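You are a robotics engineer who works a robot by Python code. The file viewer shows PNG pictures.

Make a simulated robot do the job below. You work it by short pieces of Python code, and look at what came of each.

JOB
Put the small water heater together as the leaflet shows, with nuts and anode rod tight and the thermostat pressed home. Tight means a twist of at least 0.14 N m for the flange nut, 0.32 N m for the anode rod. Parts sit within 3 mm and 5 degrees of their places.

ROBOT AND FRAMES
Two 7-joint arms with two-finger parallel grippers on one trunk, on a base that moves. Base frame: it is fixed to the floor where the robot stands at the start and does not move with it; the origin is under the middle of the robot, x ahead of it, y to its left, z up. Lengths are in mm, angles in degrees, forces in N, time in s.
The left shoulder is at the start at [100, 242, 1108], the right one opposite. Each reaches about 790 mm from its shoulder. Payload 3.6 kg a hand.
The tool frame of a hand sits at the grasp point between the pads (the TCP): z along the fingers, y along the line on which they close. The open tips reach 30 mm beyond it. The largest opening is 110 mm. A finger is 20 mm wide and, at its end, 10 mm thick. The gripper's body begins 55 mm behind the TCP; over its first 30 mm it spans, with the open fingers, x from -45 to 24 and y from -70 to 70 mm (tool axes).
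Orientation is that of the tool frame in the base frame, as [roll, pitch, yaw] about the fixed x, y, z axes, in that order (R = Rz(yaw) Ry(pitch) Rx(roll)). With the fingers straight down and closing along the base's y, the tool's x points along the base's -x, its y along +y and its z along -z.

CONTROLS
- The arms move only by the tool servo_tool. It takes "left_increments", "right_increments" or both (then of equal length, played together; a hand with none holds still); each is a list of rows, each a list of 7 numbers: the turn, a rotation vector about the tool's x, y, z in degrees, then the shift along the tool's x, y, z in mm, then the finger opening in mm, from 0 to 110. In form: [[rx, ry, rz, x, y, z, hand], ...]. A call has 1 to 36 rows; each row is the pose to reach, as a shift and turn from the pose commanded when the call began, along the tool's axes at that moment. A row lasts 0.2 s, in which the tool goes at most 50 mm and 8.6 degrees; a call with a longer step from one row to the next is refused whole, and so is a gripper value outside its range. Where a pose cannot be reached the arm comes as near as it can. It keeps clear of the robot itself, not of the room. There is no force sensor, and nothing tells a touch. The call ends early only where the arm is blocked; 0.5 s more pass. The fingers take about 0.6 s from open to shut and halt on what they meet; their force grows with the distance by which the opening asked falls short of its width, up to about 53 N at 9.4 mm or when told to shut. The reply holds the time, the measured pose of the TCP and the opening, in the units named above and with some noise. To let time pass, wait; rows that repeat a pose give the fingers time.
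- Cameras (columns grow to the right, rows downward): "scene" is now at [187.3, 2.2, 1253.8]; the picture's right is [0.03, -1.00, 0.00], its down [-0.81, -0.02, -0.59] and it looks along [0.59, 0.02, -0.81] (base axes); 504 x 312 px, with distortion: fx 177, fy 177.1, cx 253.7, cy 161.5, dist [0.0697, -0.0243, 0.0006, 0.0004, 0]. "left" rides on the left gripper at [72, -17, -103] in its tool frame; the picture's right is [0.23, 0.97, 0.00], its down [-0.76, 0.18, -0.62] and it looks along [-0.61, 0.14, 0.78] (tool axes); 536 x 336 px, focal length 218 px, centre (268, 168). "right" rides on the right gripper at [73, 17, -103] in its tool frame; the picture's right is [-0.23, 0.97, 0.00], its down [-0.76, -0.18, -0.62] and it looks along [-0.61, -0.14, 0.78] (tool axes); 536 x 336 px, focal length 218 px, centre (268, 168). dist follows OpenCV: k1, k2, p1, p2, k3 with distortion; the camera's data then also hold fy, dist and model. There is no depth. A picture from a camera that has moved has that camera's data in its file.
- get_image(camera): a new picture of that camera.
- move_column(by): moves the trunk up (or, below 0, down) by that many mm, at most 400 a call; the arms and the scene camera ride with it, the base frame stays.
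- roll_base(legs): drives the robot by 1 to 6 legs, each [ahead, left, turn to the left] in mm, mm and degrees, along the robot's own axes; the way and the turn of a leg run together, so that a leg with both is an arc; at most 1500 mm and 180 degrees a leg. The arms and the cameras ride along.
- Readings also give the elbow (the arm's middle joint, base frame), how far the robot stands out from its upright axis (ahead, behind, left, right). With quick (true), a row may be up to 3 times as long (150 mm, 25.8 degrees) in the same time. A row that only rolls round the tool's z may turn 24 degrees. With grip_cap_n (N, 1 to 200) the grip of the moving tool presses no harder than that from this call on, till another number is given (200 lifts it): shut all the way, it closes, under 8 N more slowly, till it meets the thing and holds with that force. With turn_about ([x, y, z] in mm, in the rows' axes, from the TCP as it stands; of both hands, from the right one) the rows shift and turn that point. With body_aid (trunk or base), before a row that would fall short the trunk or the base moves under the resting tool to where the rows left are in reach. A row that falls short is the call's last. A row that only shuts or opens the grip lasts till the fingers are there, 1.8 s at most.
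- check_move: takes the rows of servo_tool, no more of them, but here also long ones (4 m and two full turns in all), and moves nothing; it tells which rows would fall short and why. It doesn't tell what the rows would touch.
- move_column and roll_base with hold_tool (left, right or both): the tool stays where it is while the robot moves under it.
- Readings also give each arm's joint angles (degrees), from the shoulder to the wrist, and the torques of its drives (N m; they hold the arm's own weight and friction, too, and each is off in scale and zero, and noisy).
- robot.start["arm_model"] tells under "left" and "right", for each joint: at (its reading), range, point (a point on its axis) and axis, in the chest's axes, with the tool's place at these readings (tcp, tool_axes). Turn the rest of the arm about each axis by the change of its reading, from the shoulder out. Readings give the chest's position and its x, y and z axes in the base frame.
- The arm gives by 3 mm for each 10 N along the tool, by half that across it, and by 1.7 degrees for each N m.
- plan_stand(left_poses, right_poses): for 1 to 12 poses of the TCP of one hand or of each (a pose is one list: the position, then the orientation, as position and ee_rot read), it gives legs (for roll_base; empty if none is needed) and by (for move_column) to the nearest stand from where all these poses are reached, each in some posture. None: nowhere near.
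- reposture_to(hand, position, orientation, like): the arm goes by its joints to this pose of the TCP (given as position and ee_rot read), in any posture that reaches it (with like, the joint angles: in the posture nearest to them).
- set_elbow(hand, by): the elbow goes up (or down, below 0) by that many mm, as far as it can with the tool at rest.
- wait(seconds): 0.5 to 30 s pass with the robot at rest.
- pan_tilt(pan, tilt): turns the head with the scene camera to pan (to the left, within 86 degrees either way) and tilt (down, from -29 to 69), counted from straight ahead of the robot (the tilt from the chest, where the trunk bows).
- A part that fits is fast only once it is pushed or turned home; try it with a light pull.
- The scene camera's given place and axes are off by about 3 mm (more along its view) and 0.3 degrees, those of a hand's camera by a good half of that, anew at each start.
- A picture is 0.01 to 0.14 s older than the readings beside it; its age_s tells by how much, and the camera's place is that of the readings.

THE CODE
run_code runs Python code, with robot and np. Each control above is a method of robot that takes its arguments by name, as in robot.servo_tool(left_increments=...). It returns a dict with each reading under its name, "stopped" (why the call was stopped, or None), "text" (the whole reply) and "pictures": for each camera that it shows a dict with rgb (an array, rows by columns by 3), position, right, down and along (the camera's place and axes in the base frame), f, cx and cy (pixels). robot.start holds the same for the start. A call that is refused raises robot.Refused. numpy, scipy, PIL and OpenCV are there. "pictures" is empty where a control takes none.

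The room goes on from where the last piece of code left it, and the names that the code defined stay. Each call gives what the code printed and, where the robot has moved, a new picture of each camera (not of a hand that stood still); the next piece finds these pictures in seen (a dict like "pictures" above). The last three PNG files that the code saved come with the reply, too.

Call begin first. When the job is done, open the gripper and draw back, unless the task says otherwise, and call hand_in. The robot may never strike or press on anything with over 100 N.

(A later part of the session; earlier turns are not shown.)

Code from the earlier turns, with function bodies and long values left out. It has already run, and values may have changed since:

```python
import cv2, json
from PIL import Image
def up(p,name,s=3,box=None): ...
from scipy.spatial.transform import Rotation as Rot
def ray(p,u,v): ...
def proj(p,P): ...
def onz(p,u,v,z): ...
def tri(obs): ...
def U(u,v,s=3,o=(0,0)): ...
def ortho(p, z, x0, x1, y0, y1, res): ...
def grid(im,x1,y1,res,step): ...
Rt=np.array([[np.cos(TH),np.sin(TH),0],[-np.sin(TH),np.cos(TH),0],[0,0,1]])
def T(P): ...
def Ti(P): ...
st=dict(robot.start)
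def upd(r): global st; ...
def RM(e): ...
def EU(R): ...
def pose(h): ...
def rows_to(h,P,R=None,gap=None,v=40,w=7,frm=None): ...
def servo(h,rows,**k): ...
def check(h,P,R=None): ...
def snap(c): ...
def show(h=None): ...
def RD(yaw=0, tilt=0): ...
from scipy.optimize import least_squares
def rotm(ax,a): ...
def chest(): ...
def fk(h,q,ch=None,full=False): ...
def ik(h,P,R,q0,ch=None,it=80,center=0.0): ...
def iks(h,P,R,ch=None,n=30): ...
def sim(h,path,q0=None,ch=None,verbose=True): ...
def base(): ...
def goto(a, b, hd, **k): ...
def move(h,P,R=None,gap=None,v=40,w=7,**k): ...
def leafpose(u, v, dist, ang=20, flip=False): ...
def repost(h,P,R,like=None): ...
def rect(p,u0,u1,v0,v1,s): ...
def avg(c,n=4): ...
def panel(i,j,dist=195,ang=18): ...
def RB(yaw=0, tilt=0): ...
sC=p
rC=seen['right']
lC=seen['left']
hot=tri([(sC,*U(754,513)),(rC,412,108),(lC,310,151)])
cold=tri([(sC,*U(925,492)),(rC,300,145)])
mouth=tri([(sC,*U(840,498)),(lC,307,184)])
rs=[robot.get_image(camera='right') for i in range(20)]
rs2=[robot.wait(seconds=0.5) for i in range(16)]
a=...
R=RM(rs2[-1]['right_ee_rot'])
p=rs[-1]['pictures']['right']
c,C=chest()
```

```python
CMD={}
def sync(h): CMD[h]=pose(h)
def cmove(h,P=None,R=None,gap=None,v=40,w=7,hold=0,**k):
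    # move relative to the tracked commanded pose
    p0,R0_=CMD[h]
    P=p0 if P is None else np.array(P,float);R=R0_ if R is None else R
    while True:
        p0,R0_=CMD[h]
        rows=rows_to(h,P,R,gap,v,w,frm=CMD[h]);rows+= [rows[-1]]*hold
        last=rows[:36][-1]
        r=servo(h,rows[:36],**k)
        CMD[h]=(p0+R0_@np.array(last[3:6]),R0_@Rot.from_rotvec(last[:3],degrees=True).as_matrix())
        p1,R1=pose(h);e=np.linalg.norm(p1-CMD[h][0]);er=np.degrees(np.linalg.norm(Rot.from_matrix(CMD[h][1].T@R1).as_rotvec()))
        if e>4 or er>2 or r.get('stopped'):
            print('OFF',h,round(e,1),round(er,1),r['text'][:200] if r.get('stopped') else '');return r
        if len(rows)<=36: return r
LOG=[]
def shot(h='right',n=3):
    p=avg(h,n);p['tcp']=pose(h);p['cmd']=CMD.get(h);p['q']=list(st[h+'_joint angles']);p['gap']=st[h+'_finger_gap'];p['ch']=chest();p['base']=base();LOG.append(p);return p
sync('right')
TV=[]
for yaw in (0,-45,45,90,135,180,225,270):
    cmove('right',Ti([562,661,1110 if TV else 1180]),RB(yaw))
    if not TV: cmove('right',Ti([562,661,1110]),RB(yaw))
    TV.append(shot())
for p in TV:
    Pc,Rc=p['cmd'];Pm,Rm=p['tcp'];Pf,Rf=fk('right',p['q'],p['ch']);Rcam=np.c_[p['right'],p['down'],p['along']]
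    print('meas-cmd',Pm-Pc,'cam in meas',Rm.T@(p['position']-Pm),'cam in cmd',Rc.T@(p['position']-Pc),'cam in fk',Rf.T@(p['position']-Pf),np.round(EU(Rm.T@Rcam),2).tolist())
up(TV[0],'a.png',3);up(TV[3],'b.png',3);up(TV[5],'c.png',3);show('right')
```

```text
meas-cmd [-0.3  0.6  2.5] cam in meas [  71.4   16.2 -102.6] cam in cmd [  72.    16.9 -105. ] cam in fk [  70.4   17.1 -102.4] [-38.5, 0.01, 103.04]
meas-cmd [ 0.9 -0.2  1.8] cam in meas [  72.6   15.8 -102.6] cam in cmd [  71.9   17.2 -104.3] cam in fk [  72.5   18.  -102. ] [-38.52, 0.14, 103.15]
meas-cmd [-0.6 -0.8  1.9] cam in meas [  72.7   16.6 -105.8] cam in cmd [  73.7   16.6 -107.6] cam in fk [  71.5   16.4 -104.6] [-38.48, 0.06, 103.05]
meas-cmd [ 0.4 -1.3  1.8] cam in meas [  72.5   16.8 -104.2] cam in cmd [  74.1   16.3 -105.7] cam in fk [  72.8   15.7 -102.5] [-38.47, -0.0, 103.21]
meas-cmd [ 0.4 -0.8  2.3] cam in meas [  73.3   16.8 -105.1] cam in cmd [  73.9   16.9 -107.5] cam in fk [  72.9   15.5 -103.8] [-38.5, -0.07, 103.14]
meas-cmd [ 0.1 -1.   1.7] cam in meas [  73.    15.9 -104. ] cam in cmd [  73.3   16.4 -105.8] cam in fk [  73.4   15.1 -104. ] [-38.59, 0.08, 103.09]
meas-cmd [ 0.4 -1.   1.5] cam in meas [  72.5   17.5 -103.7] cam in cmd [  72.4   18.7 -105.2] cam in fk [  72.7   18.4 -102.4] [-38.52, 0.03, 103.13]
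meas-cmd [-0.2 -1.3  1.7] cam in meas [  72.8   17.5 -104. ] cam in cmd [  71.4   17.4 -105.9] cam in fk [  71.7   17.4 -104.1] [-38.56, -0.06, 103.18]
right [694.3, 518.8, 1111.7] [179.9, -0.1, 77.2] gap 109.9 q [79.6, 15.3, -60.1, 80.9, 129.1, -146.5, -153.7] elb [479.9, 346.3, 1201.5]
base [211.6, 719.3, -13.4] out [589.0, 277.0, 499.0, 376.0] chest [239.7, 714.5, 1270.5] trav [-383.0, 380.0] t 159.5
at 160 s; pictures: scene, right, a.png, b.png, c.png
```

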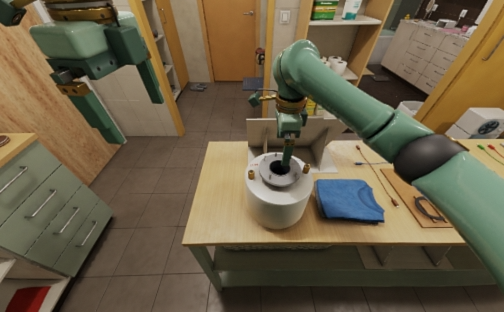

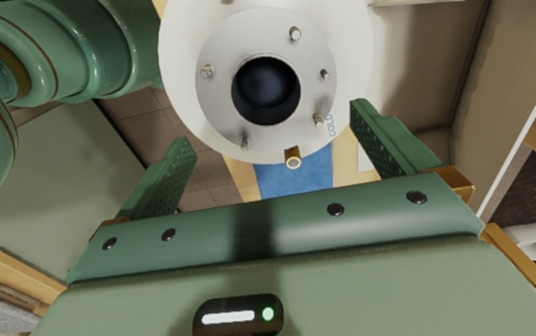

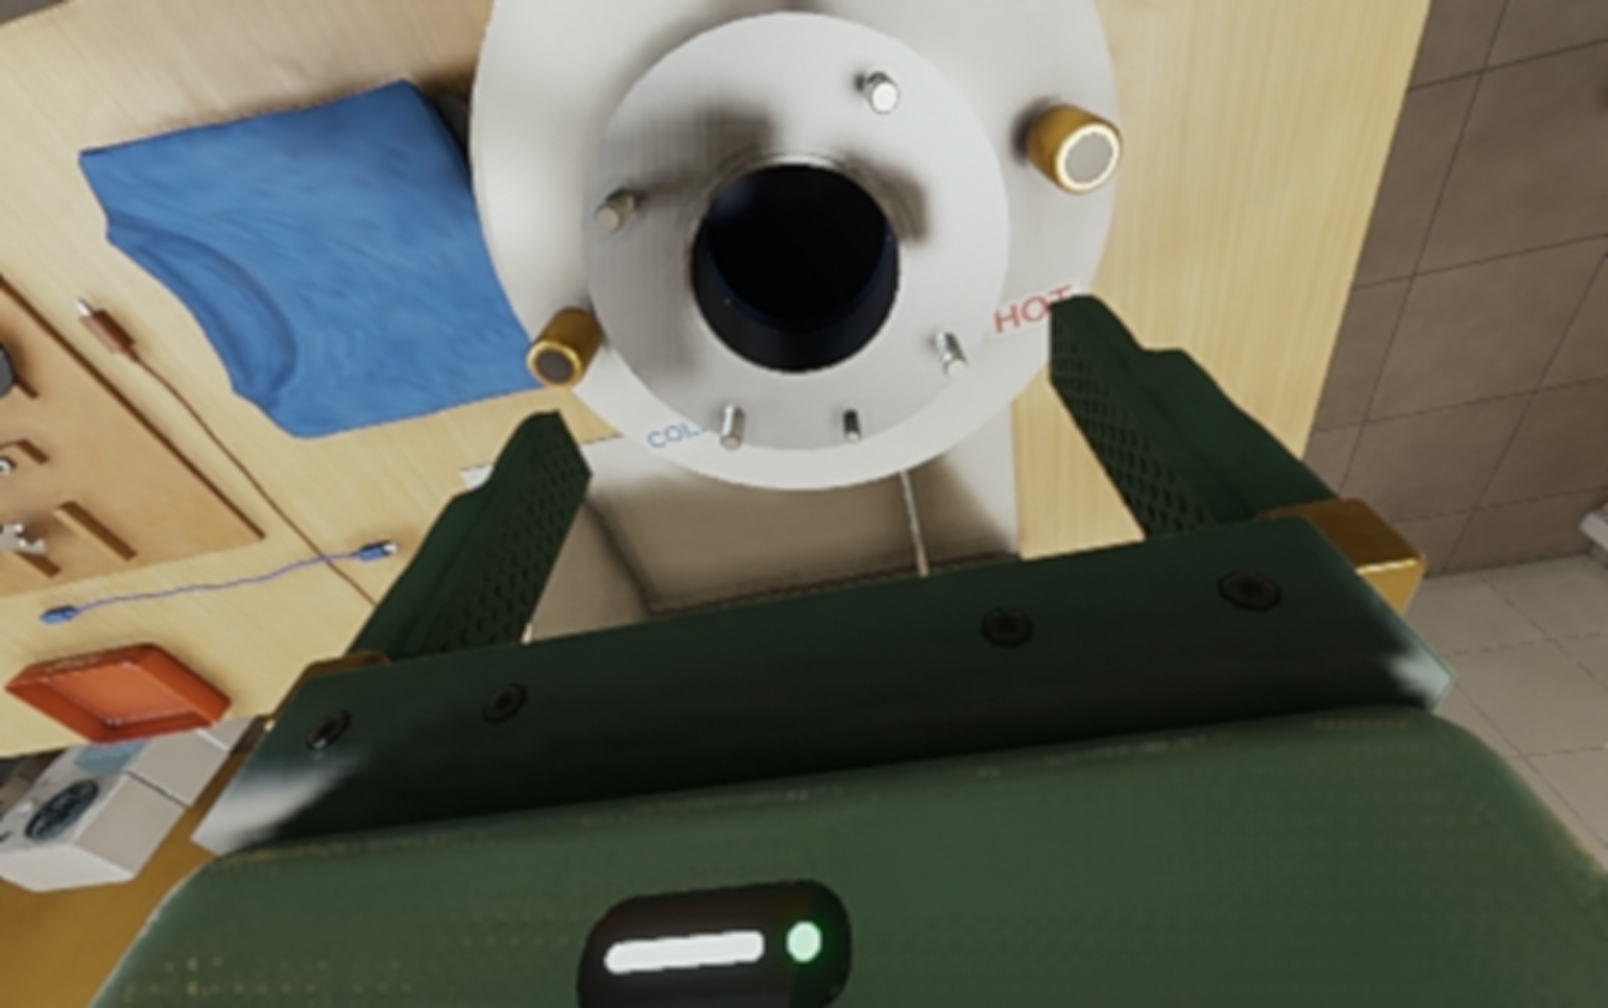

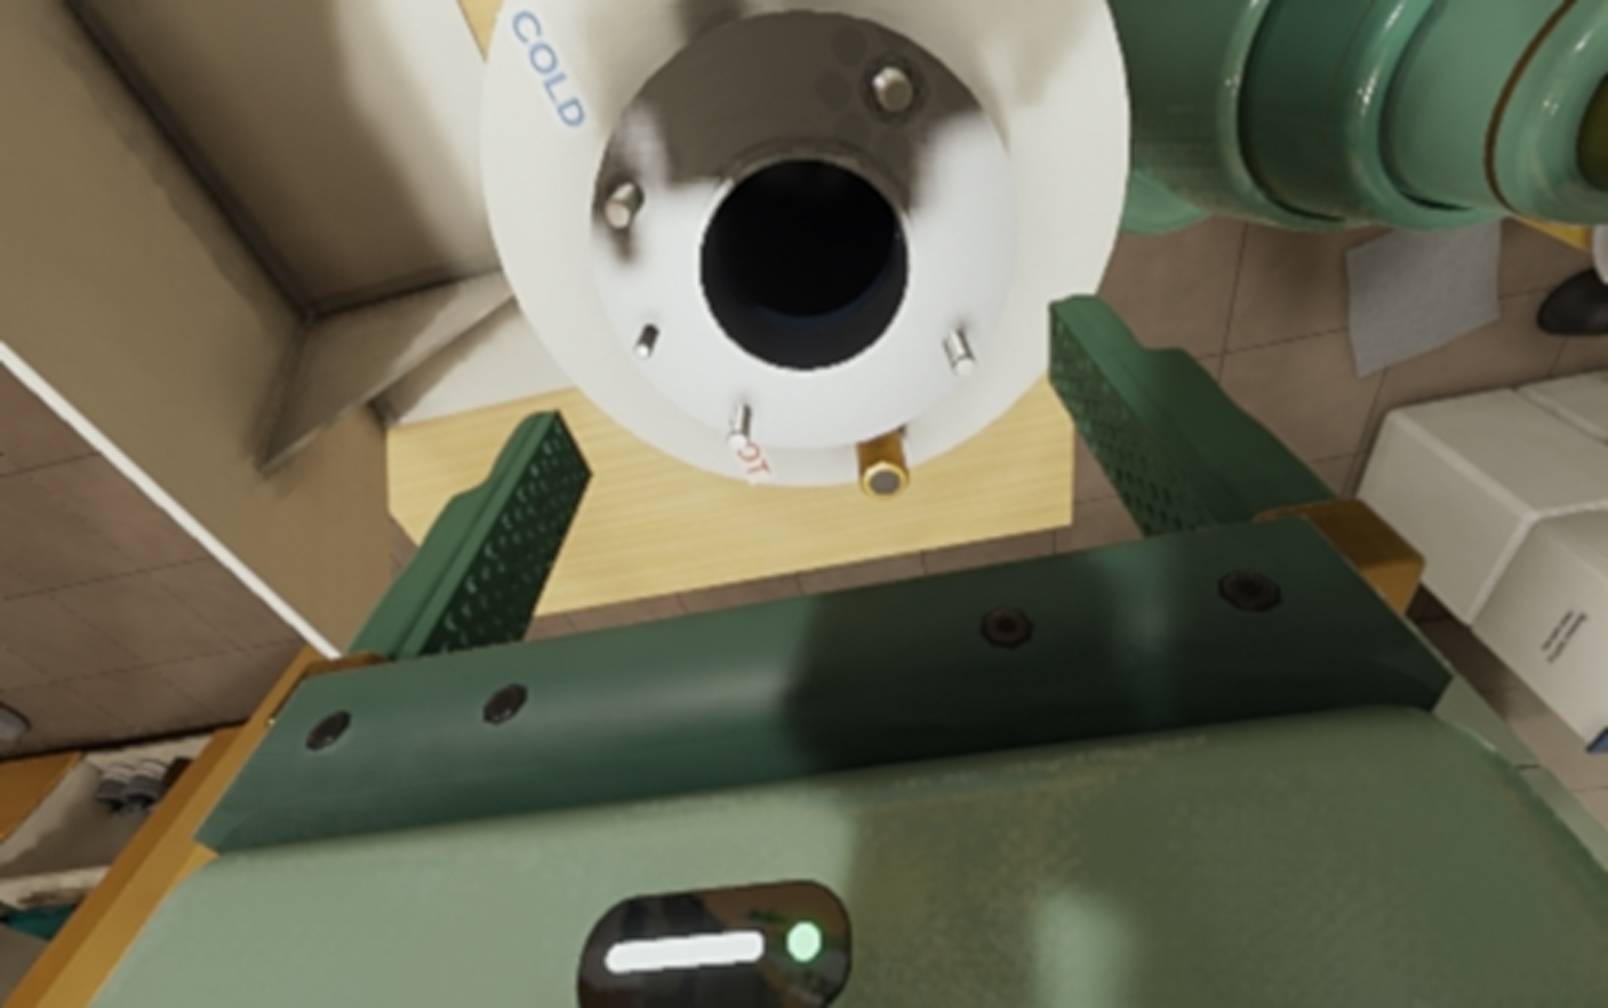

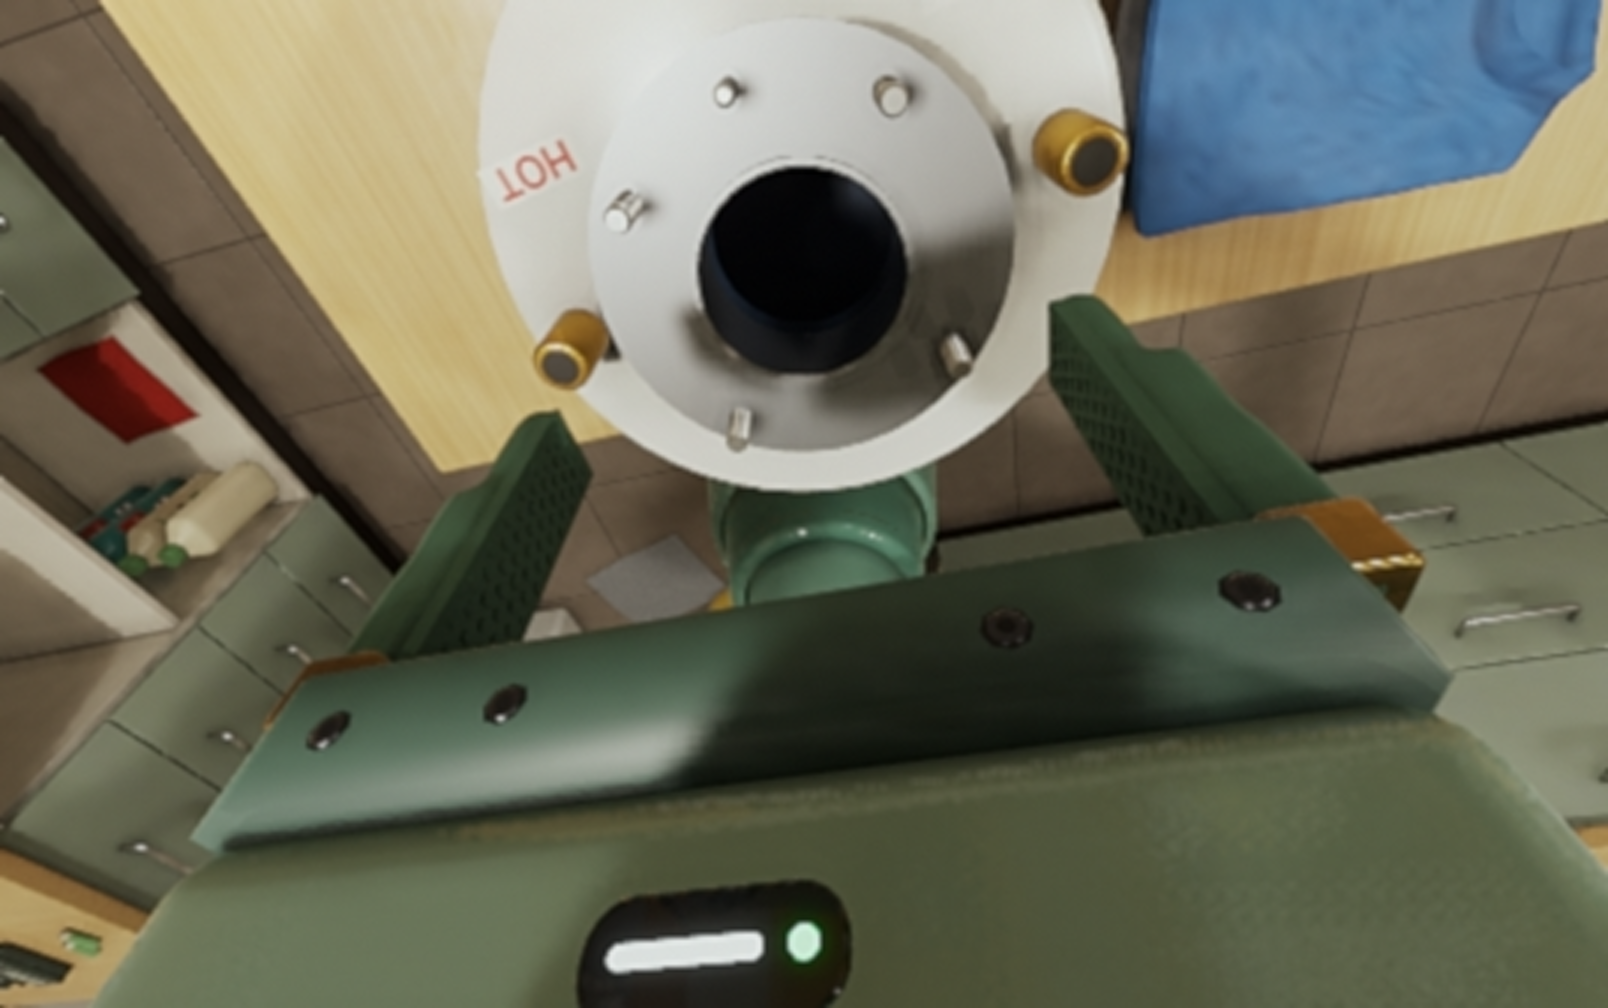

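```python
A_,B_,C_=TV[0],TV[3],TV[5]
F={}
F['nh']=tri([(A_,*U(883,97)),(B_,*U(963,363)),(C_,*U(738,438))])   # near-hot
F['nc']=tri([(A_,*U(609,216)),(B_,*U(894,93)),(C_,*U(959,366))])
F['fc']=tri([(A_,*U(731,437)),(B_,*U(617,213)),(C_,*U(893,99))])
F['fh']=tri([(A_,*U(953,363)),(B_,*U(737,435)),(C_,*U(618,219))])
F['pin']=tri([(A_,*U(853,433)),(B_,*U(643,349)),(C_,*U(724,95))])
F['hot']=tri([(A_,*U(1088,157)),(B_,*U(884,480)),(C_,*U(560,366))])
F['cold']=tri([(A_,*U(553,364)),(C_,*U(1095,161))])
for k,c in F.items():print(k,T(c[0]),c[1])
from scipy.ndimage import map_coordinates,gaussian_filter
def gray(p): return p['rgb'].astype(float)@[0.3,0.5,0.2]
def circ_edges(p,C,r,pol,sr=3,n=72,im=None,thr=4,angs=None,Rc=None):
    g=gray(p) if im is None else im
    a=np.linspace(0,2*np.pi,n,endpoint=False) if angs is None else np.radians(angs)
    d=np.c_[np.cos(a),np.sin(a),0*a]
    if Rc is not None:d=d@Rc.T
    uv=proj(p,C+r*d);t=proj(p,C+r*d+0.1*np.cross(d,[0,0,1] if Rc is None else Rc[:,2]))-uv;o=proj(p,C+(r+.1)*d)-uv
    nn=np.c_[-t[:,1],t[:,0]];nn/=np.linalg.norm(nn,axis=1)[:,None];nn*=np.sign((nn*o).sum(1))[:,None]
    s=np.arange(-sr,sr+.01,.1);out=[]
    for c,nv in zip(uv,nn):
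        if not(sr+1<c[0]<g.shape[1]-sr-2 and sr+1<c[1]<g.shape[0]-sr-2):continue
        f=lambda ss:map_coordinates(g,[c[1]+nv[1]*ss,c[0]+nv[0]*ss],order=1)
        gr=gaussian_filter((f(s+.6)-f(s-.6)),3);gr=gr*pol if pol else np.abs(gr)
        i=gr.argmax()
        if gr[i]>thr and 0<i<len(s)-1: out.append(c+nv*s[i])
    return np.array(out)
def backz(p,uv,z):
    d=np.outer((uv[:,0]-p['cx'])/p['f'],p['right'])+np.outer((uv[:,1]-p['cy'])/p['f'],p['down'])+p['along']
    return p['position']+d*((z-p['position'][2])/d[:,2])[:,None]
def fitc(P,r=None):
    c0=P[:,:2].mean(0)
    if r is None:
        s=least_squares(lambda x:np.linalg.norm(P[:,:2]-x[:2],axis=1)-x[2],np.r_[c0,10],loss='soft_l1',f_scale=0.3)
    else: s=least_squares(lambda x:np.linalg.norm(P[:,:2]-x[:2],axis=1)-r,c0,loss='soft_l1',f_scale=0.3)
    return s.x,np.median(np.abs(s.fun))
ctr=np.mean([F[k][0] for k in('nh','nc','fc','fh')],0);print('ctr',T(ctr))
for z in (995,1000,1005,1010):
    print(z)
    for p in TV:
        e=circ_edges(p,np.r_[ctr[:2],z],33,1,sr=7,thr=15);x,m=fitc(backz(p,e,z));print('  ',T([x[0],x[1],0])[:2],round(x[2],2),round(m,2),len(e))
```

```text
nh [ 517.3  693.9 1018.7] [[2.1, 0.4], [0.3, -0.0], [1.5, -0.2]]
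nc [ 528.1  614.1 1019.6] [[2.4, 0.4], [1.4, 0.6], [2.4, -0.5]]
fc [ 608.   625.  1018.9] [[1.5, 1.0], [2.3, -0.2], [2.1, -1.3]]
fh [ 596.8  704.8 1019. ] [[1.8, 0.8], [1.4, 0.4], [2.6, -1.4]]
pin [ 618.3  667.4 1015.2] [[1.4, 0.8], [1.5, 0.1], [2.2, -1.2]]
hot [549.8 753.1 996.7] [[1.8, 0.6], [0.9, 0.5], [1.8, -1.1]]
cold [574.3 566.2 997.9] [[1.5, -0.2], [1.9, 0.2]]
ctr [ 562.5  659.5 1019. ]
995
   [564.7 656.9] 35.15 0.1 68
   [561.7 656.1] 34.94 0.1 72
   [565.2 659.9] 35.32 0.08 72
   [564.  661.8] 35.09 0.09 72
   [561.9 663. ] 35.35 0.08 72
   [558.7 662.3] 35.28 0.11 72
   [558.5 658.3] 35.21 0.1 72
   [558.9 656. ] 35.24 0.06 72
1000
   [563.  657.4] 34.34 0.07 68
   [560.8 657.6] 34.13 0.08 72
   [563.7 659. ] 34.51 0.09 72
   [563.6 660.1] 34.3 0.07 72
   [562.9 661.5] 34.57 0.1 72
   [560.4 662. ] 34.49 0.11 72
   [560.  659.2] 34.42 0.11 72
   [559.4 657.7] 34.45 0.08 72
1005
   [561.3 657.9] 33.53 0.08 69
   [559.9 659.2] 33.34 0.1 72
   [562.2 658.1] 33.73 0.07 72
   [563.2 658.4] 33.5 0.07 72
   [563.8 660. ] 33.78 0.09 72
   [562.2 661.5] 33.69 0.09 72
   [561.5 660.1] 33.62 0.09 72
   [559.8 659.4] 33.65 0.06 72
1010
   [559.6 658.4] 32.73 0.08 68
   [559.  660.7] 32.55 0.07 72
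   [560.7 657.2] 32.94 0.08 72
   [562.8 656.7] 32.71 0.08 72
   [564.7 658.5] 32.97 0.09 72
   [563.9 661.1] 32.9 0.09 72
   [563.1 661. ] 32.83 0.09 72
   [560.3 661.2] 32.84 0.07 72
at 160 s; pictures: none, as the robot has not moved
```

```python
def settle(t=0.7): return upd(robot.wait(seconds=t))
CV=[]
for yaw,z,tl in [(270,1075,0),(180,1075,0),(90,1075,0),(0,1075,0),(0,1200,0),(90,1200,0),(180,1200,0),(270,1200,0),(180,1120,-20),(90,1120,-20),(0,1120,-20),(0,1120,20),(0,1120,0)]:
    R=RB(yaw,tl);P=Ti([562.3,659.5,1002])-R[:,2]*(z-1002)
    r=cmove('right',P,R);a=pose('right')[0];settle();p=shot();CV.append(p)
    Pc,Rc=p['cmd'];Pm,Rm=p['tcp']
    print(yaw,z,tl,'first-cmd',a-Pc,'meas-cmd',Pm-Pc,'cam in meas',Rm.T@(p['position']-Pm),'cam in cmd',Rc.T@(p['position']-Pc),'chest',p['ch'][0][2])
show('right')
```

```text
270 1075 0 first-cmd [-0.1 -0.6  2.4] meas-cmd [-1.  -0.1  2.8] cam in meas [  72.2   18.1 -103.3] cam in cmd [  71.8   17.1 -106.1] chest 1270.5
180 1075 0 first-cmd [ 0.2 -1.9  1.9] meas-cmd [ 0.2 -2.   2. ] cam in meas [  72.4   16.  -102.1] cam in cmd [  73.    17.8 -104.1] chest 1270.4
90 1075 0 first-cmd [ 0.1 -2.1  2.1] meas-cmd [-0.  -2.2  2.3] cam in meas [  71.2   16.8 -103.9] cam in cmd [  73.4   16.5 -106.2] chest 1269.2
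0 1075 0 first-cmd [ 0.5 -1.   1.7] meas-cmd [-0.5 -0.8  3.5] cam in meas [  71.4   16.9 -101.4] cam in cmd [  71.6   15.9 -105. ] chest 1269.2
0 1200 0 first-cmd [-0.9 -2.2  1. ] meas-cmd [-1.1 -2.   0.8] cam in meas [  71.3   17.1 -105.4] cam in cmd [  71.8   14.7 -106.3] chest 1269.2
90 1200 0 first-cmd [-0.4 -1.7  0.5] meas-cmd [ 0.6 -1.6  2.4] cam in meas [  72.5   17.3 -103.2] cam in cmd [  74.    16.3 -105.6] chest 1269.2
180 1200 0 first-cmd [ 0.6 -1.8  2.5] meas-cmd [ 0.4 -1.6  2.4] cam in meas [  71.3   16.  -103.3] cam in cmd [  71.7   17.8 -105.9] chest 1268.6
270 1200 0 first-cmd [ 0.3 -2.1  2.5] meas-cmd [ 0.5 -1.9  2.7] cam in meas [  72.8   16.3 -102.9] cam in cmd [  71.    17.5 -105.6] chest 1268.2
180 1120 -20 first-cmd [-1.  -1.2  2.1] meas-cmd [-0.7 -0.9  1.8] cam in meas [  74.    18.2 -103.5] cam in cmd [  73.9   19.1 -105.6] chest 1268.2
90 1120 -20 first-cmd [-0.9 -1.5  2.5] meas-cmd [-0.8 -1.6  2.5] cam in meas [  72.3   15.9 -103.4] cam in cmd [  74.3   17.2 -105.4] chest 1267.2
0 1120 -20 first-cmd [-0.3 -1.2  3. ] meas-cmd [ 0.6 -2.   3.3] cam in meas [  73.7   17.8 -101.7] cam in cmd [  74.    16.4 -105. ] chest 1266.7
0 1120 20 first-cmd [ 0.2 -0.5  2.3] meas-cmd [ 0.  -0.5  2.4] cam in meas [  72.9   16.4 -102.2] cam in cmd [  72.1   16.3 -104.2] chest 1269.7
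0 1120 0 first-cmd [-0.8 -1.   2.2] meas-cmd [-1.1 -0.7  2.7] cam in meas [  72.5   16.  -103. ] cam in cmd [  73.6   15.2 -105.5] chest 1269.7
right [693.3, 517.8, 1122.7] [-179.9, 0.1, 167.2] gap 109.9 q [101.1, 20.5, -91.3, 81.1, 132.1, -112.0, 96.7] elb [475.9, 326.2, 1301.5]
base [211.6, 719.3, -13.4] out [572.0, 277.0, 499.0, 388.0] chest [238.9, 713.5, 1269.7] trav [-383.0, 380.0] t 200.6
at 201 s; pictures: scene, right
```

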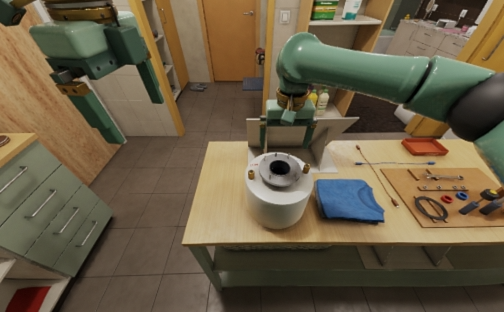

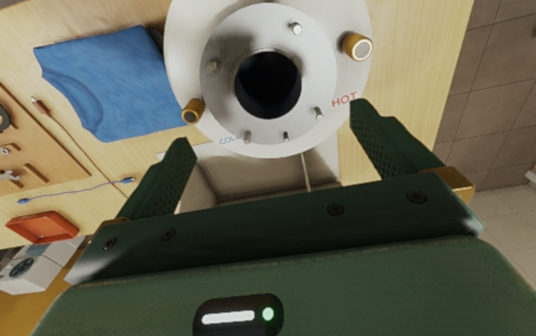

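```python
def orth(p,c,z,half,s,marks=None,ticks=10,interp=cv2.INTER_CUBIC):
    # bench frame view: up=+a, left=+b ; c=(a,b)
    n=int(2*half*s);t=(np.arange(n)+.5)/s-half
    Aa,Bb=np.meshgrid(c[0]-t,c[1]-t,indexing='ij')
    P=np.stack([Aa.ravel(),Bb.ravel(),np.full(Aa.size,float(z))],-1)@Rt
    uv=proj(p,P).reshape(n,n,2).astype(np.float32)
    im=cv2.remap(p['rgb'],uv[...,0],uv[...,1],interp)
    f=lambda a,b:(int(round(((c[1]-b+half)*s-.5)*16)),int(round(((c[0]-a+half)*s-.5)*16)))
    if ticks:
        for a in np.arange(np.ceil((c[0]-half)/ticks)*ticks,c[0]+half,ticks):
            y=f(a,0)[1]//16;cv2.line(im,(0,y),(8,y),(255,0,0),1);cv2.putText(im,str(int(a)),(10,y+4),0,0.35,(255,255,0),1)
        for b in np.arange(np.ceil((c[1]-half)/ticks)*ticks,c[1]+half,ticks):
            x=f(0,b)[0]//16;cv2.line(im,(x,0),(x,8),(255,0,0),1);cv2.putText(im,str(int(b)),(x-10,20),0,0.35,(255,255,0),1)
    for m in marks or []:
        cv2.circle(im,f(m[0],m[1]),int(m[2]*s*16),(0,255,0),1,cv2.LINE_AA,4)
    return im
def sv(name,*ims,cols=None):
    if cols:
        ims=list(ims)
        while len(ims)%cols: ims.append(np.zeros_like(ims[0]))
        im=np.vstack([np.hstack(ims[i:i+cols]) for i in range(0,len(ims),cols)])
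    else: im=np.hstack(ims)
    Image.fromarray(im).save(name)
sv('a.png',orth(CV[3],(562,660),1002,120,3.3,ticks=20),orth(CV[1],(562,660),1002,120,3.3,ticks=20))
up(CV[11],'b.png',3)
```

```text
at 201 s; pictures: a.png, b.png
```

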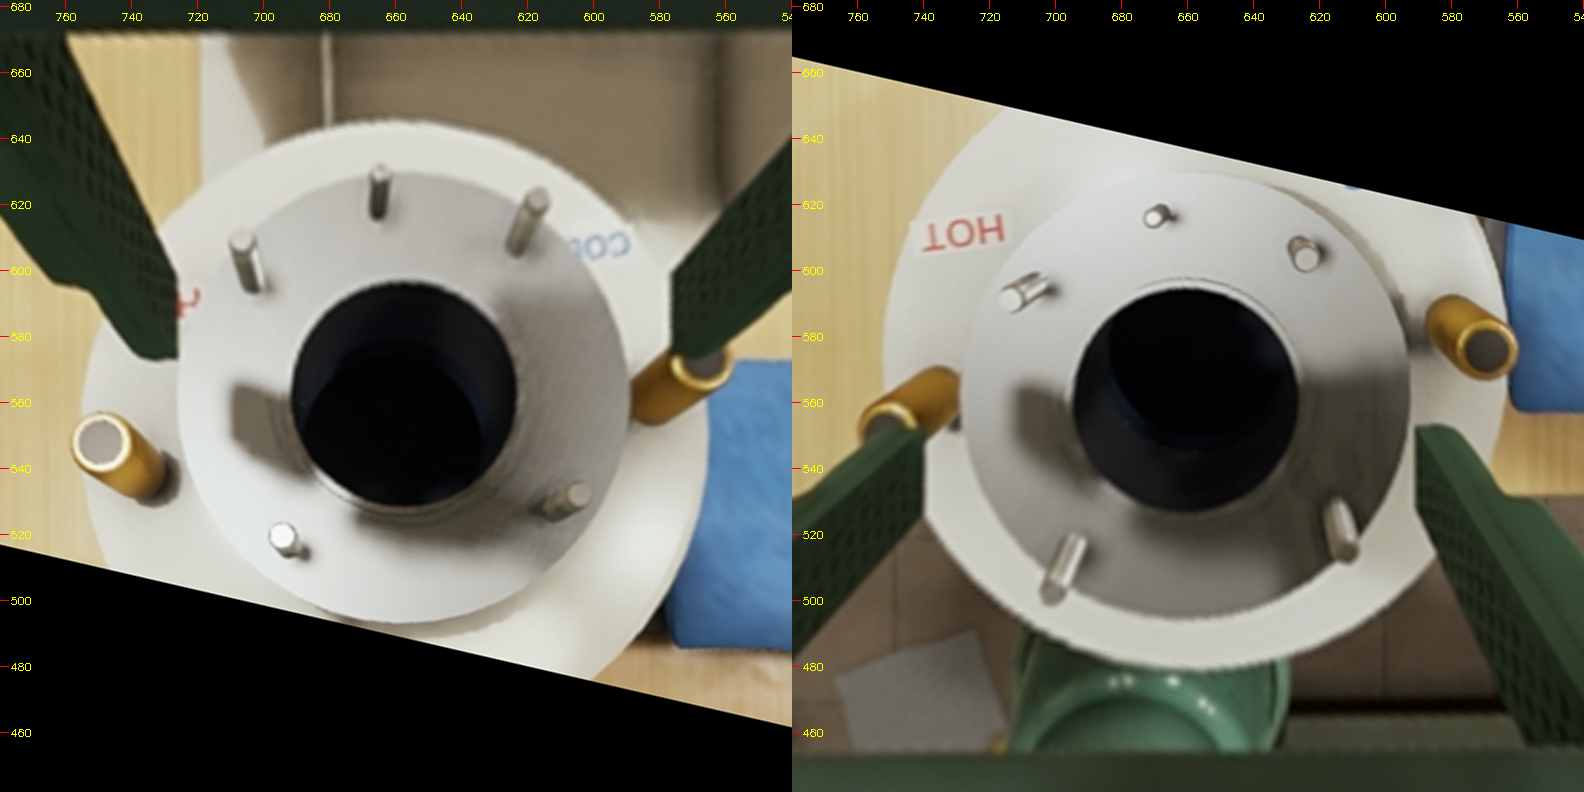

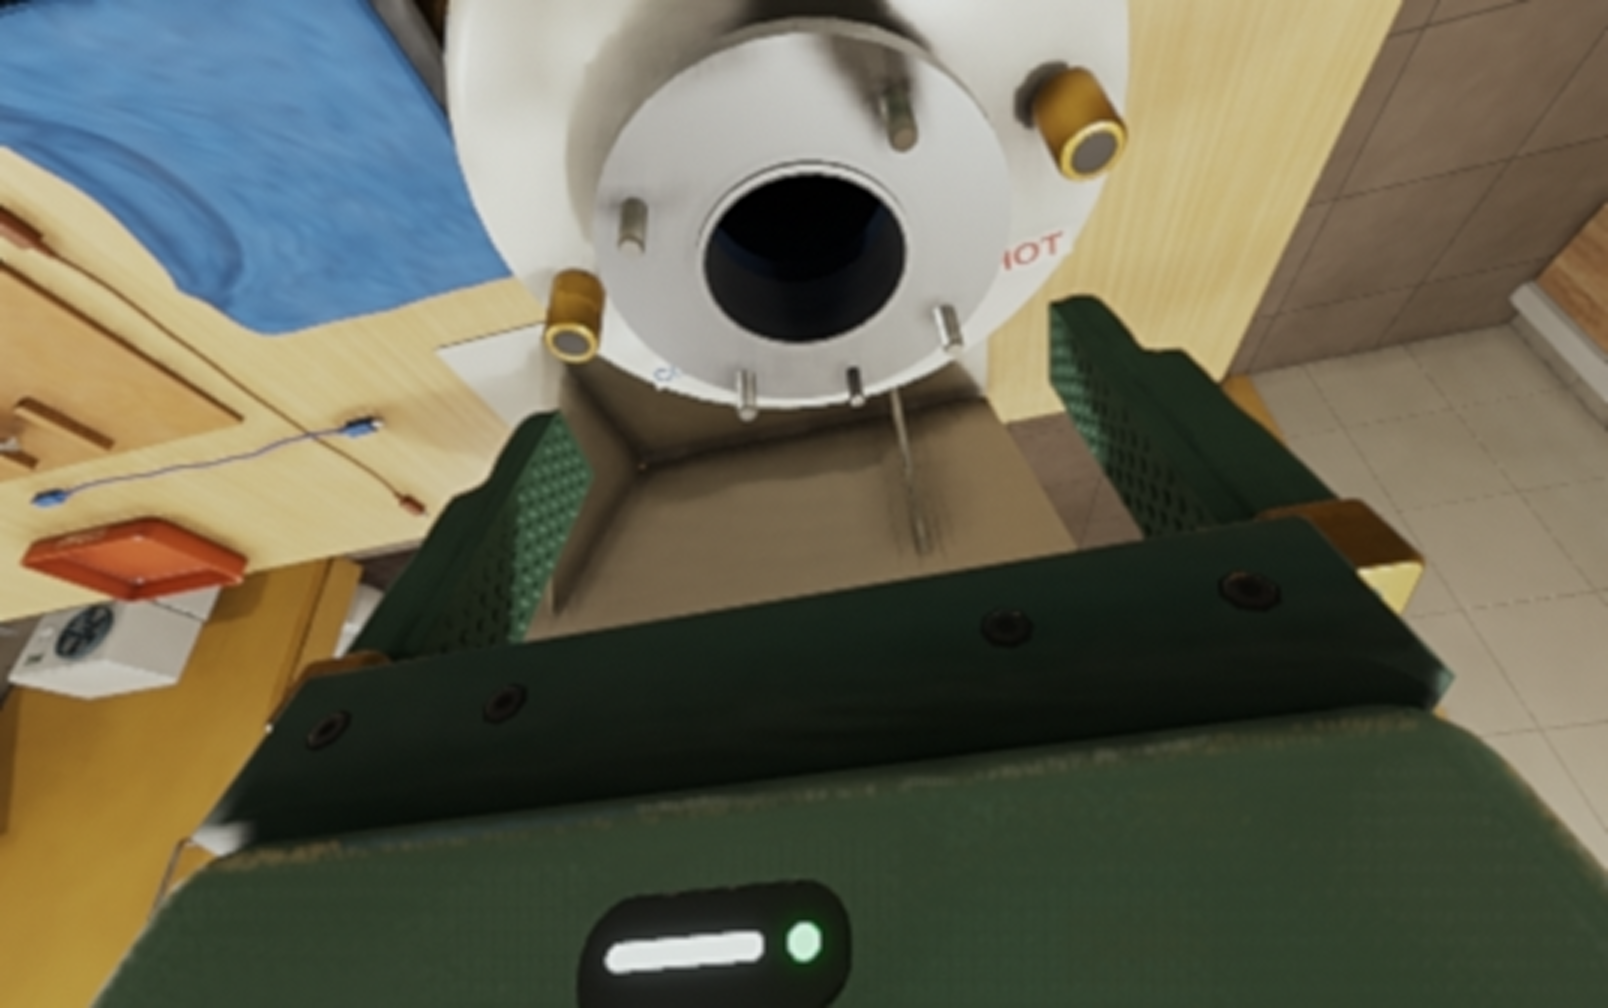

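```python
def H(P,R):
    M=np.eye(4);M[:3,:3]=R;M[:3,3]=P;return M
def rv(R): return Rot.from_matrix(R).as_rotvec(degrees=True)
def Rv(v): return Rot.from_rotvec(v,degrees=True).as_matrix()
def camR(p): return np.c_[p['right'],p['down'],p['along']]
al=TV+CV
dR=np.array([rv(p['tcp'][1]@p['cmd'][1].T) for p in al]);print('rot err mean',np.round(dR.mean(0),2).tolist(),np.round(dR.std(0),2).tolist())
dP=np.array([p['tcp'][0]-p['cmd'][0] for p in al]);print('pos',np.round(dP.mean(0),2).tolist(),np.round(dP.std(0),2).tolist())
c0=Ti([562,660,1110]);DR=Rv(dR.mean(0));Dt=np.mean([p['tcp'][0]-c0-DR@(p['cmd'][0]-c0) for p in al],0)
fix=lambda PR:(c0+Dt+DR@(PR[0]-c0),DR@PR[1])
for p in al:p['cmd']=fix(p['cmd'])
CMD['right']=fix(CMD['right'])
NOM_t=np.mean([p['tcp'][1].T@(p['position']-p['tcp'][0]) for p in al],0);NOM_R=Rot.from_matrix([p['tcp'][1].T@camR(p) for p in al]).mean().as_matrix()
print(np.round(NOM_t,2).tolist())
HE={'right':[NOM_t.copy(),NOM_R.copy(),217.6]}
def recam(p,PR=None,h='right',he=None):
    P,R=PR if PR is not None else p['cmd'];t,Rc,f=he or HE[h];q=dict(p);q['position']=P+R@t;M=R@Rc
    q['right'],q['down'],q['along']=M.T;q['f']=f;return q
# circle model: name -> centre(base), r, polarity
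ctr=Ti([562.3,658.6,0])+np.r_[Dt[:2]*0,0]
circ={'mouth':[ctr+[0,0,1003],33.9,1],'flange':[ctr+[0,0,1001],68,0],'hot':[F['hot'][0].copy(),6.5,1],'cold':[F['cold'][0].copy(),6.5,1]}
# finger/body mask for the open right hand
def handmask(p):
    m=np.zeros(p['rgb'].shape[:2],np.uint8)
    poly=np.array([(0,336),(0,290),(60,275),(90,228),(112,215),(145,165),(175,135),(188,135),(200,158),(178,212),(378,178),(347,128),(347,97),(366,95),(400,112),(450,163),(478,183),(488,232),(536,290),(536,336)])
    cv2.fillPoly(m,[poly],1);return cv2.dilate(m,np.ones((5,5),np.uint8))
HM=handmask(al[0])
def keep(e): return e[HM[e[:,1].round().astype(int),e[:,0].round().astype(int)]==0] if len(e) else e
def collect(sr):
    obs=[]
    for i,p in enumerate(al):
        q=recam(p)
        for k,(C,r,pol) in circ.items():
            if k in('hot','cold'):
                im=p['rgb'].astype(float)@[.6,.4,-.3]
                e=keep(circ_edges(q,C,r,pol,sr=min(sr,2.5),n=24,im=im,thr=6))
            else: e=keep(circ_edges(q,C,r,pol,sr=sr,n=60,thr=15 if k=='mouth' else 5))
            if len(e)>5:obs.append((i,k,e))
    return obs
def solve(obs,free_pose=False):
    def unpack(x):
        he=[NOM_t+x[:3],Rv(x[3:6])@NOM_R,217.6+x[6]]
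        cc={'mouth':(np.r_[x[7:9],x[9]],x[10]),'flange':(np.r_[x[7:9],x[11]],x[12]),'hot':(x[13:16],x[19]),'cold':(x[16:19],x[19])}
        return he,cc
    def res(x):
        he,cc=unpack(x);qs=[]
        for i,p in enumerate(al):
            P,R=p['cmd']
            if free_pose: d=x[20+6*i:26+6*i];P=P+d[:3];R=Rv(d[3:])@R
            qs.append(recam(p,(P,R),he=he))
        out=[]
        for i,k,e in obs:
            C,r=cc[k];out.append((np.linalg.norm(backz(qs[i],e,C[2])[:,:2]-C[:2],axis=1)-r)/0.3)
        out.append(x[:3]/2);out.append(x[3:6]/0.25);out.append([x[6]/0.3])
        if free_pose: out.append((x[20:].reshape(-1,6)/[.15,.15,.15,.03,.03,.03]).ravel())
        return np.concatenate(out)
    x0=np.r_[HE['right'][0]-NOM_t,rv(HE['right'][1]@NOM_R.T),HE['right'][2]-217.6,circ['mouth'][0],circ['mouth'][1],circ['flange'][0][2],circ['flange'][1],circ['hot'][0],circ['cold'][0],circ['hot'][1]]
    if free_pose:x0=np.r_[x0,np.zeros(6*len(al))]
    s=least_squares(res,x0,loss='soft_l1',x_scale='jac',max_nfev=30)
    he,cc=unpack(s.x);HE['right']=he
    for k in cc:circ[k][0],circ[k][1]=cc[k][0].copy(),cc[k][1]
    return s
np.set_printoptions(precision=2)
for sr in (5,3,2):
    obs=collect(sr);s=solve(obs);print(s.x[:7],np.median(np.abs(s.fun))*.3,{k:(T(v[0]),round(v[1],2)) for k,v in circ.items()})
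```

```text
rot err mean [-0.05, -0.05, 0.0] [0.12, 0.14, 0.11]
pos [-0.09, -1.13, 2.23] [0.61, 0.73, 0.6]
[72.45, 16.77, -103.4]
[-1.5  -0.18  0.79 -0.07  0.07 -0.77 -0.04] 0.3132172021354167 {'mouth': (array([ 561.61,  659.16, 1007.66]), np.float64(32.95)), 'flange': (array([ 561.61,  659.16, 1005.24]), np.float64(67.06)), 'hot': (array([ 548.1 ,  750.64, 1001.52]), np.float64(6.42)), 'cold': (array([ 575.33,  568.38, 1002.52]), np.float64(6.42))}
[-1.28 -0.25  0.38 -0.08  0.07 -0.87  0.16] 0.30373566145695463 {'mouth': (array([ 561.62,  659.19, 1007.7 ]), np.float64(32.99)), 'flange': (array([ 561.62,  659.19, 1005.3 ]), np.float64(67.15)), 'hot': (array([ 547.82,  750.5 , 1001.88]), np.float64(6.44)), 'cold': (array([ 575.54,  568.33, 1002.54]), np.float64(6.44))}
[-1.22 -0.22  0.26 -0.09  0.07 -0.84  0.22] 0.29445227305597754 {'mouth': (array([ 561.62,  659.19, 1007.67]), np.float64(33.01)), 'flange': (array([ 561.62,  659.19, 1005.22]), np.float64(67.2)), 'hot': (array([ 547.87,  750.55, 1001.85]), np.float64(6.44)), 'cold': (array([ 575.51,  568.27, 1002.48]), np.float64(6.44))}
at 201 s; pictures: none, as the robot has not moved
```

```python
def viewshift(i,obs,p):
    oo=[(k,e) for j,k,e in obs if j==i]
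    def res(d):
        P,R=p['cmd'];q=recam(p,(P+d[:3],Rv(d[3:])@R))
        return np.concatenate([(np.linalg.norm(backz(q,e,circ[k][0][2])[:,:2]-circ[k][0][:2],axis=1)-circ[k][1])/.15 for k,e in oo]+[d[3:]/0.1,d[:3]/1.5])
    s=least_squares(res,np.zeros(6),loss='soft_l1');return s.x,np.median(abs(s.fun))*.15
for i,p in enumerate(al):
    d,m=viewshift(i,obs,p);P,R=p['cmd']
    camP=p['position']-camR(p)@NOM_R.T@NOM_t
    print(i,'img',d[:3],d[3:],round(m,2),'| tcp',p['tcp'][0]-P,rv(p['tcp'][1]@R.T),'| cam',camP-P,rv(camR(p)@NOM_R.T@R.T))
```

```text
0 img [ 0.29  1.12 -0.48] [-0.06 -0.17 -0.16] 0.14 | tcp [-0.2   1.77  0.27] [ 0.03 -0.05 -0.1 ] | cam [ 0.64  1.11 -0.55] [ 0.04 -0.02 -0.04]
1 img [ 0.25  0.94 -0.45] [-0.48  0.04  0.03] 0.11 | tcp [ 1.    0.97 -0.43] [-0.11  0.3  -0.1 ] | cam [ 0.29  0.69 -1.27] [-0.05  0.19 -0.15]
2 img [-0.22  0.24  0.24] [-0.22 -0.1   0.15] 0.15 | tcp [-0.5   0.37 -0.33] [-0.2  -0.11  0.2 ] | cam [-0.82  0.19  1.98] [-0.18 -0.04  0.26]
3 img [0.62 0.34 0.62] [-0.03 -0.    0.05] 0.09 | tcp [ 0.5  -0.13 -0.43] [ 0.2  -0.19  0.2 ] | cam [ 0.48 -0.39  0.3 ] [ 0.14 -0.17  0.09]
4 img [0.86 0.75 0.46] [-0.32  0.39 -0.04] 0.14 | tcp [0.5  0.37 0.07] [-0.03 -0.   -0.  ] | cam [ 1.08 -0.35  1.69] [-0.05 -0.09 -0.04]
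5 img [ 1.19 -0.06 -0.38] [-0.11  0.84 -0.09] 0.17 | tcp [ 0.2   0.17 -0.53] [-0.14  0.09 -0.  ] | cam [0.74 0.82 0.18] [-0.19  0.18  0.01]
6 img [ 1.28  0.28 -0.45] [-0.03  0.64 -0.16] 0.15 | tcp [ 0.5   0.17 -0.73] [ 0.14  0.1  -0.  ] | cam [ 1.   -0.39 -0.42] [ 0.12  0.08 -0.02]
7 img [ 0.82  0.07 -0.67] [ 0.02  0.07 -0.03] 0.11 | tcp [-0.1  -0.13 -0.53] [ 0.13 -0.07 -0.  ] | cam [0.5  0.14 0.14] [ 0.14  0.   -0.08]
8 img [-0.25  0.28  0.34] [-0.02  0.01 -0.29] 0.13 | tcp [-0.99  1.03  0.56] [ 0.03 -0.05 -0.1 ] | cam [0.06 0.67 0.41] [ 0.1   0.03 -0.17]
9 img [ 1.5   0.15 -0.56] [-0.1   0.89  0.  ] 0.18 | tcp [ 0.21 -0.87 -0.24] [-0.05  0.07 -0.  ] | cam [ 0.31 -0.07 -1.52] [0.03 0.07 0.06]
10 img [0.25 0.2  0.64] [-0.22  0.13  0.02] 0.11 | tcp [ 0.01 -1.07  0.06] [ 0.03 -0.05 -0.  ] | cam [0.05 0.1  0.51] [ 0.03  0.11 -0.04]
11 img [ 0.24  0.45 -0.36] [-0.07 -0.03  0.13] 0.14 | tcp [-0.49  0.33  1.26] [0.07 0.15 0.1 ] | cam [ 0.5   0.25 -0.78] [0.05 0.17 0.1 ]
12 img [-0.88 -0.22 -0.39] [-0.02 -0.09  0.07] 0.17 | tcp [-0.98 -0.98 -1.44] [0.07 0.15 0.1 ] | cam [ 0.11 -1.01  0.49] [0.04 0.21 0.07]
13 img [ 0.51  0.24 -0.1 ] [0.04 0.34 0.04] 0.32 | tcp [ 0.72 -0.58  0.16] [ 0.07  0.15 -0.  ] | cam [ 0.39 -0.68 -0.09] [ 0.02  0.09 -0.12]
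14 img [ 3.81  0.07 -0.76] [-0.02  1.05 -0.07] 0.16 | tcp [ 0.52 -0.58  0.16] [ 0.2  -0.19  0.1 ] | cam [-0.51 -0.05 -0.02] [-0.07 -0.14  0.05]
15 img [ 0.56 -0.12  0.42] [-0.08  0.2  -0.07] 0.15 | tcp [ 0.62 -0.88  0.46] [ 0.07  0.15 -0.1 ] | cam [ 0.4 -0.5  0. ] [0.07 0.15 0.04]
16 img [-0.05 -0.93 -0.03] [0.42 0.16 0.25] 0.12 | tcp [-0.6   0.26 -0.38] [ 0.01 -0.14  0.2 ] | cam [ 0.43 -1.13  0.34] [ 0.14 -0.13  0.15]
17 img [-0.13 -1.08  0.51] [ 0.3   0.   -0.09] 0.12 | tcp [-0.69 -0.46  0.31] [-0.23 -0.27 -0.27] | cam [ 0.18 -0.19  0.32] [-0.11 -0.27 -0.17]
18 img [-0.07  0.98 -0.4 ] [-0.48 -0.02  0.04] 0.11 | tcp [ 0.69 -0.86  1.04] [-0.15 -0.01 -0.04] | cam [-0.74  0.35 -0.05] [-0.25 -0.02  0.09]
19 img [-0.5  -0.71 -0.66] [ 0.1  -0.38  0.04] 0.11 | tcp [0.1  0.66 0.22] [-0.06 -0.03 -0.14] | cam [ 0.23  0.37 -0.84] [-0.16 -0.11 -0.04]
20 img [-0.17 -0.16  0.15] [-0.08 -0.04  0.  ] 0.13 | tcp [-1.05  0.39  0.46] [-0.07 -0.02 -0.  ] | cam [-1.22 -0.33  0.06] [-0.08 -0.05  0.01]
at 201 s; pictures: none, as the robot has not moved
```

```python
NOM={'right':(NOM_t,NOM_R)}
def fused(p,h='right',wc=0.25):
    t,Rn=NOM[h];Rc=camR(p)@Rn.T;Rm=p['tcp'][1]
    R=Rv(rv(Rc@Rm.T)/2)@Rm
    P=(p['position']-R@t+p['tcp'][0])/2
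    if wc and p.get('cmd') is not None and np.linalg.norm(p['cmd'][0]-P)<2.0: P=P*(1-wc)+wc*p['cmd'][0]
    return P,R
for p in al:p['fus']=fused(p)
def recam(p,PR=None,h='right',he=None):
    P,R=PR if PR is not None else p['fus'];t,Rc,f=he or HE[h];q=dict(p);q['position']=P+R@t;M=R@Rc
    q['right'],q['down'],q['along']=M.T;q['f']=f;return q
clk={'nh':[(0,883,97),(3,963,363),(5,738,438)],'nc':[(0,609,216),(3,894,93),(5,959,366)],'fc':[(0,731,437),(3,617,213),(5,893,99)],'fh':[(0,953,363),(3,737,435),(5,618,219)],'pin':[(0,853,433),(3,643,349),(5,724,95)]}
HE['right']=[NOM_t.copy(),NOM_R.copy(),217.6]
circ={'mouth':[ctr+[0,0,1005],33.5,1],'hot':[F['hot'][0]+[0,0,1],6.5,1],'cold':[F['cold'][0]+[0,0,1],6.5,1]}
def solve2(obs):
    n=len(al)
    def unpack(x):
        he=[NOM_t+x[:3],Rv(x[3:6])@NOM_R,217.6]
        cc={'mouth':(x[6:9],x[9]),'hot':(x[10:13],x[16]),'cold':(x[13:16],x[16])}
        return he,cc,x[17:32].reshape(5,3),x[32:].reshape(n,6)
    def res(x):
        he,cc,pts,dd=unpack(x)
        qs=[recam(p,(p['fus'][0]+d[:3],Rv(d[3:])@p['fus'][1]),he=he) for p,d in zip(al,dd)]
        out=[]
        for i,k,e in obs:
            C,r=cc[k];out.append((np.linalg.norm(backz(qs[i],e,C[2])[:,:2]-C[:2],axis=1)-r)/0.35)
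        for X,(k,l) in zip(pts,clk.items()):
            for i,u,v_ in l: out.append((proj(qs[i],X)-U(u,v_))/0.4)
        out+= [x[:3]/2,x[3:6]/0.25,(dd/[.3,.3,.35,.04,.04,.04]).ravel()]
        return np.concatenate(out)
    x0=np.r_[HE['right'][0]-NOM_t,rv(HE['right'][1]@NOM_R.T),circ['mouth'][0],circ['mouth'][1],circ['hot'][0],circ['cold'][0],circ['hot'][1],np.ravel([F[k][0] for k in clk]),np.zeros(6*n)]
    s=least_squares(res,x0,loss='soft_l1',x_scale='jac',max_nfev=15)
    he,cc,pts,dd=unpack(s.x);HE['right']=he
    for k in cc:circ[k][0],circ[k][1]=cc[k][0].copy(),cc[k][1]
    return s,pts,dd
for sr in (5,2.5,2):
    obs=collect(sr);s,pts,dd=solve2(obs);print(s.x[:6],np.median(np.abs(s.fun))*.35,{k:(T(v[0]),round(v[1],2)) for k,v in circ.items()},dd.std(0))
print(np.sqrt(np.diag(np.linalg.inv(s.jac.T@s.jac)))[:10])
for k,X in zip(clk,pts):print(k,T(X))
print(T(pts[:4].mean(0)))
def toolcam(p,h='right'): return recam(p,(np.zeros(3),np.eye(3)),h)
def over(p,pts,s=4,box=None,col=(255,0,0),lines=None):
    box=box or (0,0,p['rgb'].shape[1],p['rgb'].shape[0])
    im=cv2.resize(p['rgb'][box[1]:box[3],box[0]:box[2]],None,fx=s,fy=s,interpolation=cv2.INTER_CUBIC)
    f=lambda uv:(int(round(((uv[0]-box[0]+.5)*s-.5)*16)),int(round(((uv[1]-box[1]+.5)*s-.5)*16)))
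    if len(pts):
        for uv in np.atleast_2d(proj(p,pts)): cv2.circle(im,f(uv),20,col,-1,cv2.LINE_AA,4)
    for L in lines or []:
        c=(0,255,0)
        if isinstance(L,tuple):L,c=L
        uv=proj(p,L)
        for a,b in zip(uv[:-1],uv[1:]):cv2.line(im,f(a),f(b),c,1,cv2.LINE_AA,4)
    return im
q=toolcam(CV[3]);g=109.9/2
sv('a.png',over(q,[[x,y,30] for x in(-10,10) for y in(-g-10,-g,g,g+10)],5,(150,60,420,200)))
```

```text
[-2.12  0.8   3.99 -0.1  -0.18  0.2 ] 0.1230200817952074 {'mouth': (array([ 561.64,  659.18, 1007.85]), np.float64(32.5)), 'hot': (array([ 549.8 ,  749.32, 1002.44]), np.float64(6.34)), 'cold': (array([ 573.75,  569.29, 1002.44]), np.float64(6.34))} [0.3  0.32 0.53 0.01 0.01 0.02]
[-1.95  0.64  3.03 -0.15 -0.14  0.16] 0.12084922297859535 {'mouth': (array([ 561.64,  659.18, 1007.87]), np.float64(32.64)), 'hot': (array([ 549.64,  749.56, 1002.62]), np.float64(6.38)), 'cold': (array([ 573.94,  568.9 , 1002.33]), np.float64(6.38))} [0.29 0.29 0.39 0.01 0.01 0.02]
[-1.96  0.6   3.11 -0.15 -0.15  0.14] 0.1215529672262292 {'mouth': (array([ 561.64,  659.18, 1007.87]), np.float64(32.62)), 'hot': (array([ 549.62,  749.53, 1002.61]), np.float64(6.38)), 'cold': (array([ 573.96,  568.95, 1002.36]), np.float64(6.38))} [0.29 0.3  0.4  0.01 0.01 0.02]
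[0.36 0.3  1.04 0.05 0.06 0.18 0.1  0.1  0.66 0.13]
nh [ 518.08  692.71 1022.13]
nc [ 528.41  615.38 1022.37]
fc [ 605.88  625.73 1023.22]
fh [ 595.09  703.17 1022.  ]
pin [ 615.88  666.76 1018.6 ]
[ 561.87  659.25 1022.43]
at 201 s; pictures: a.png
```

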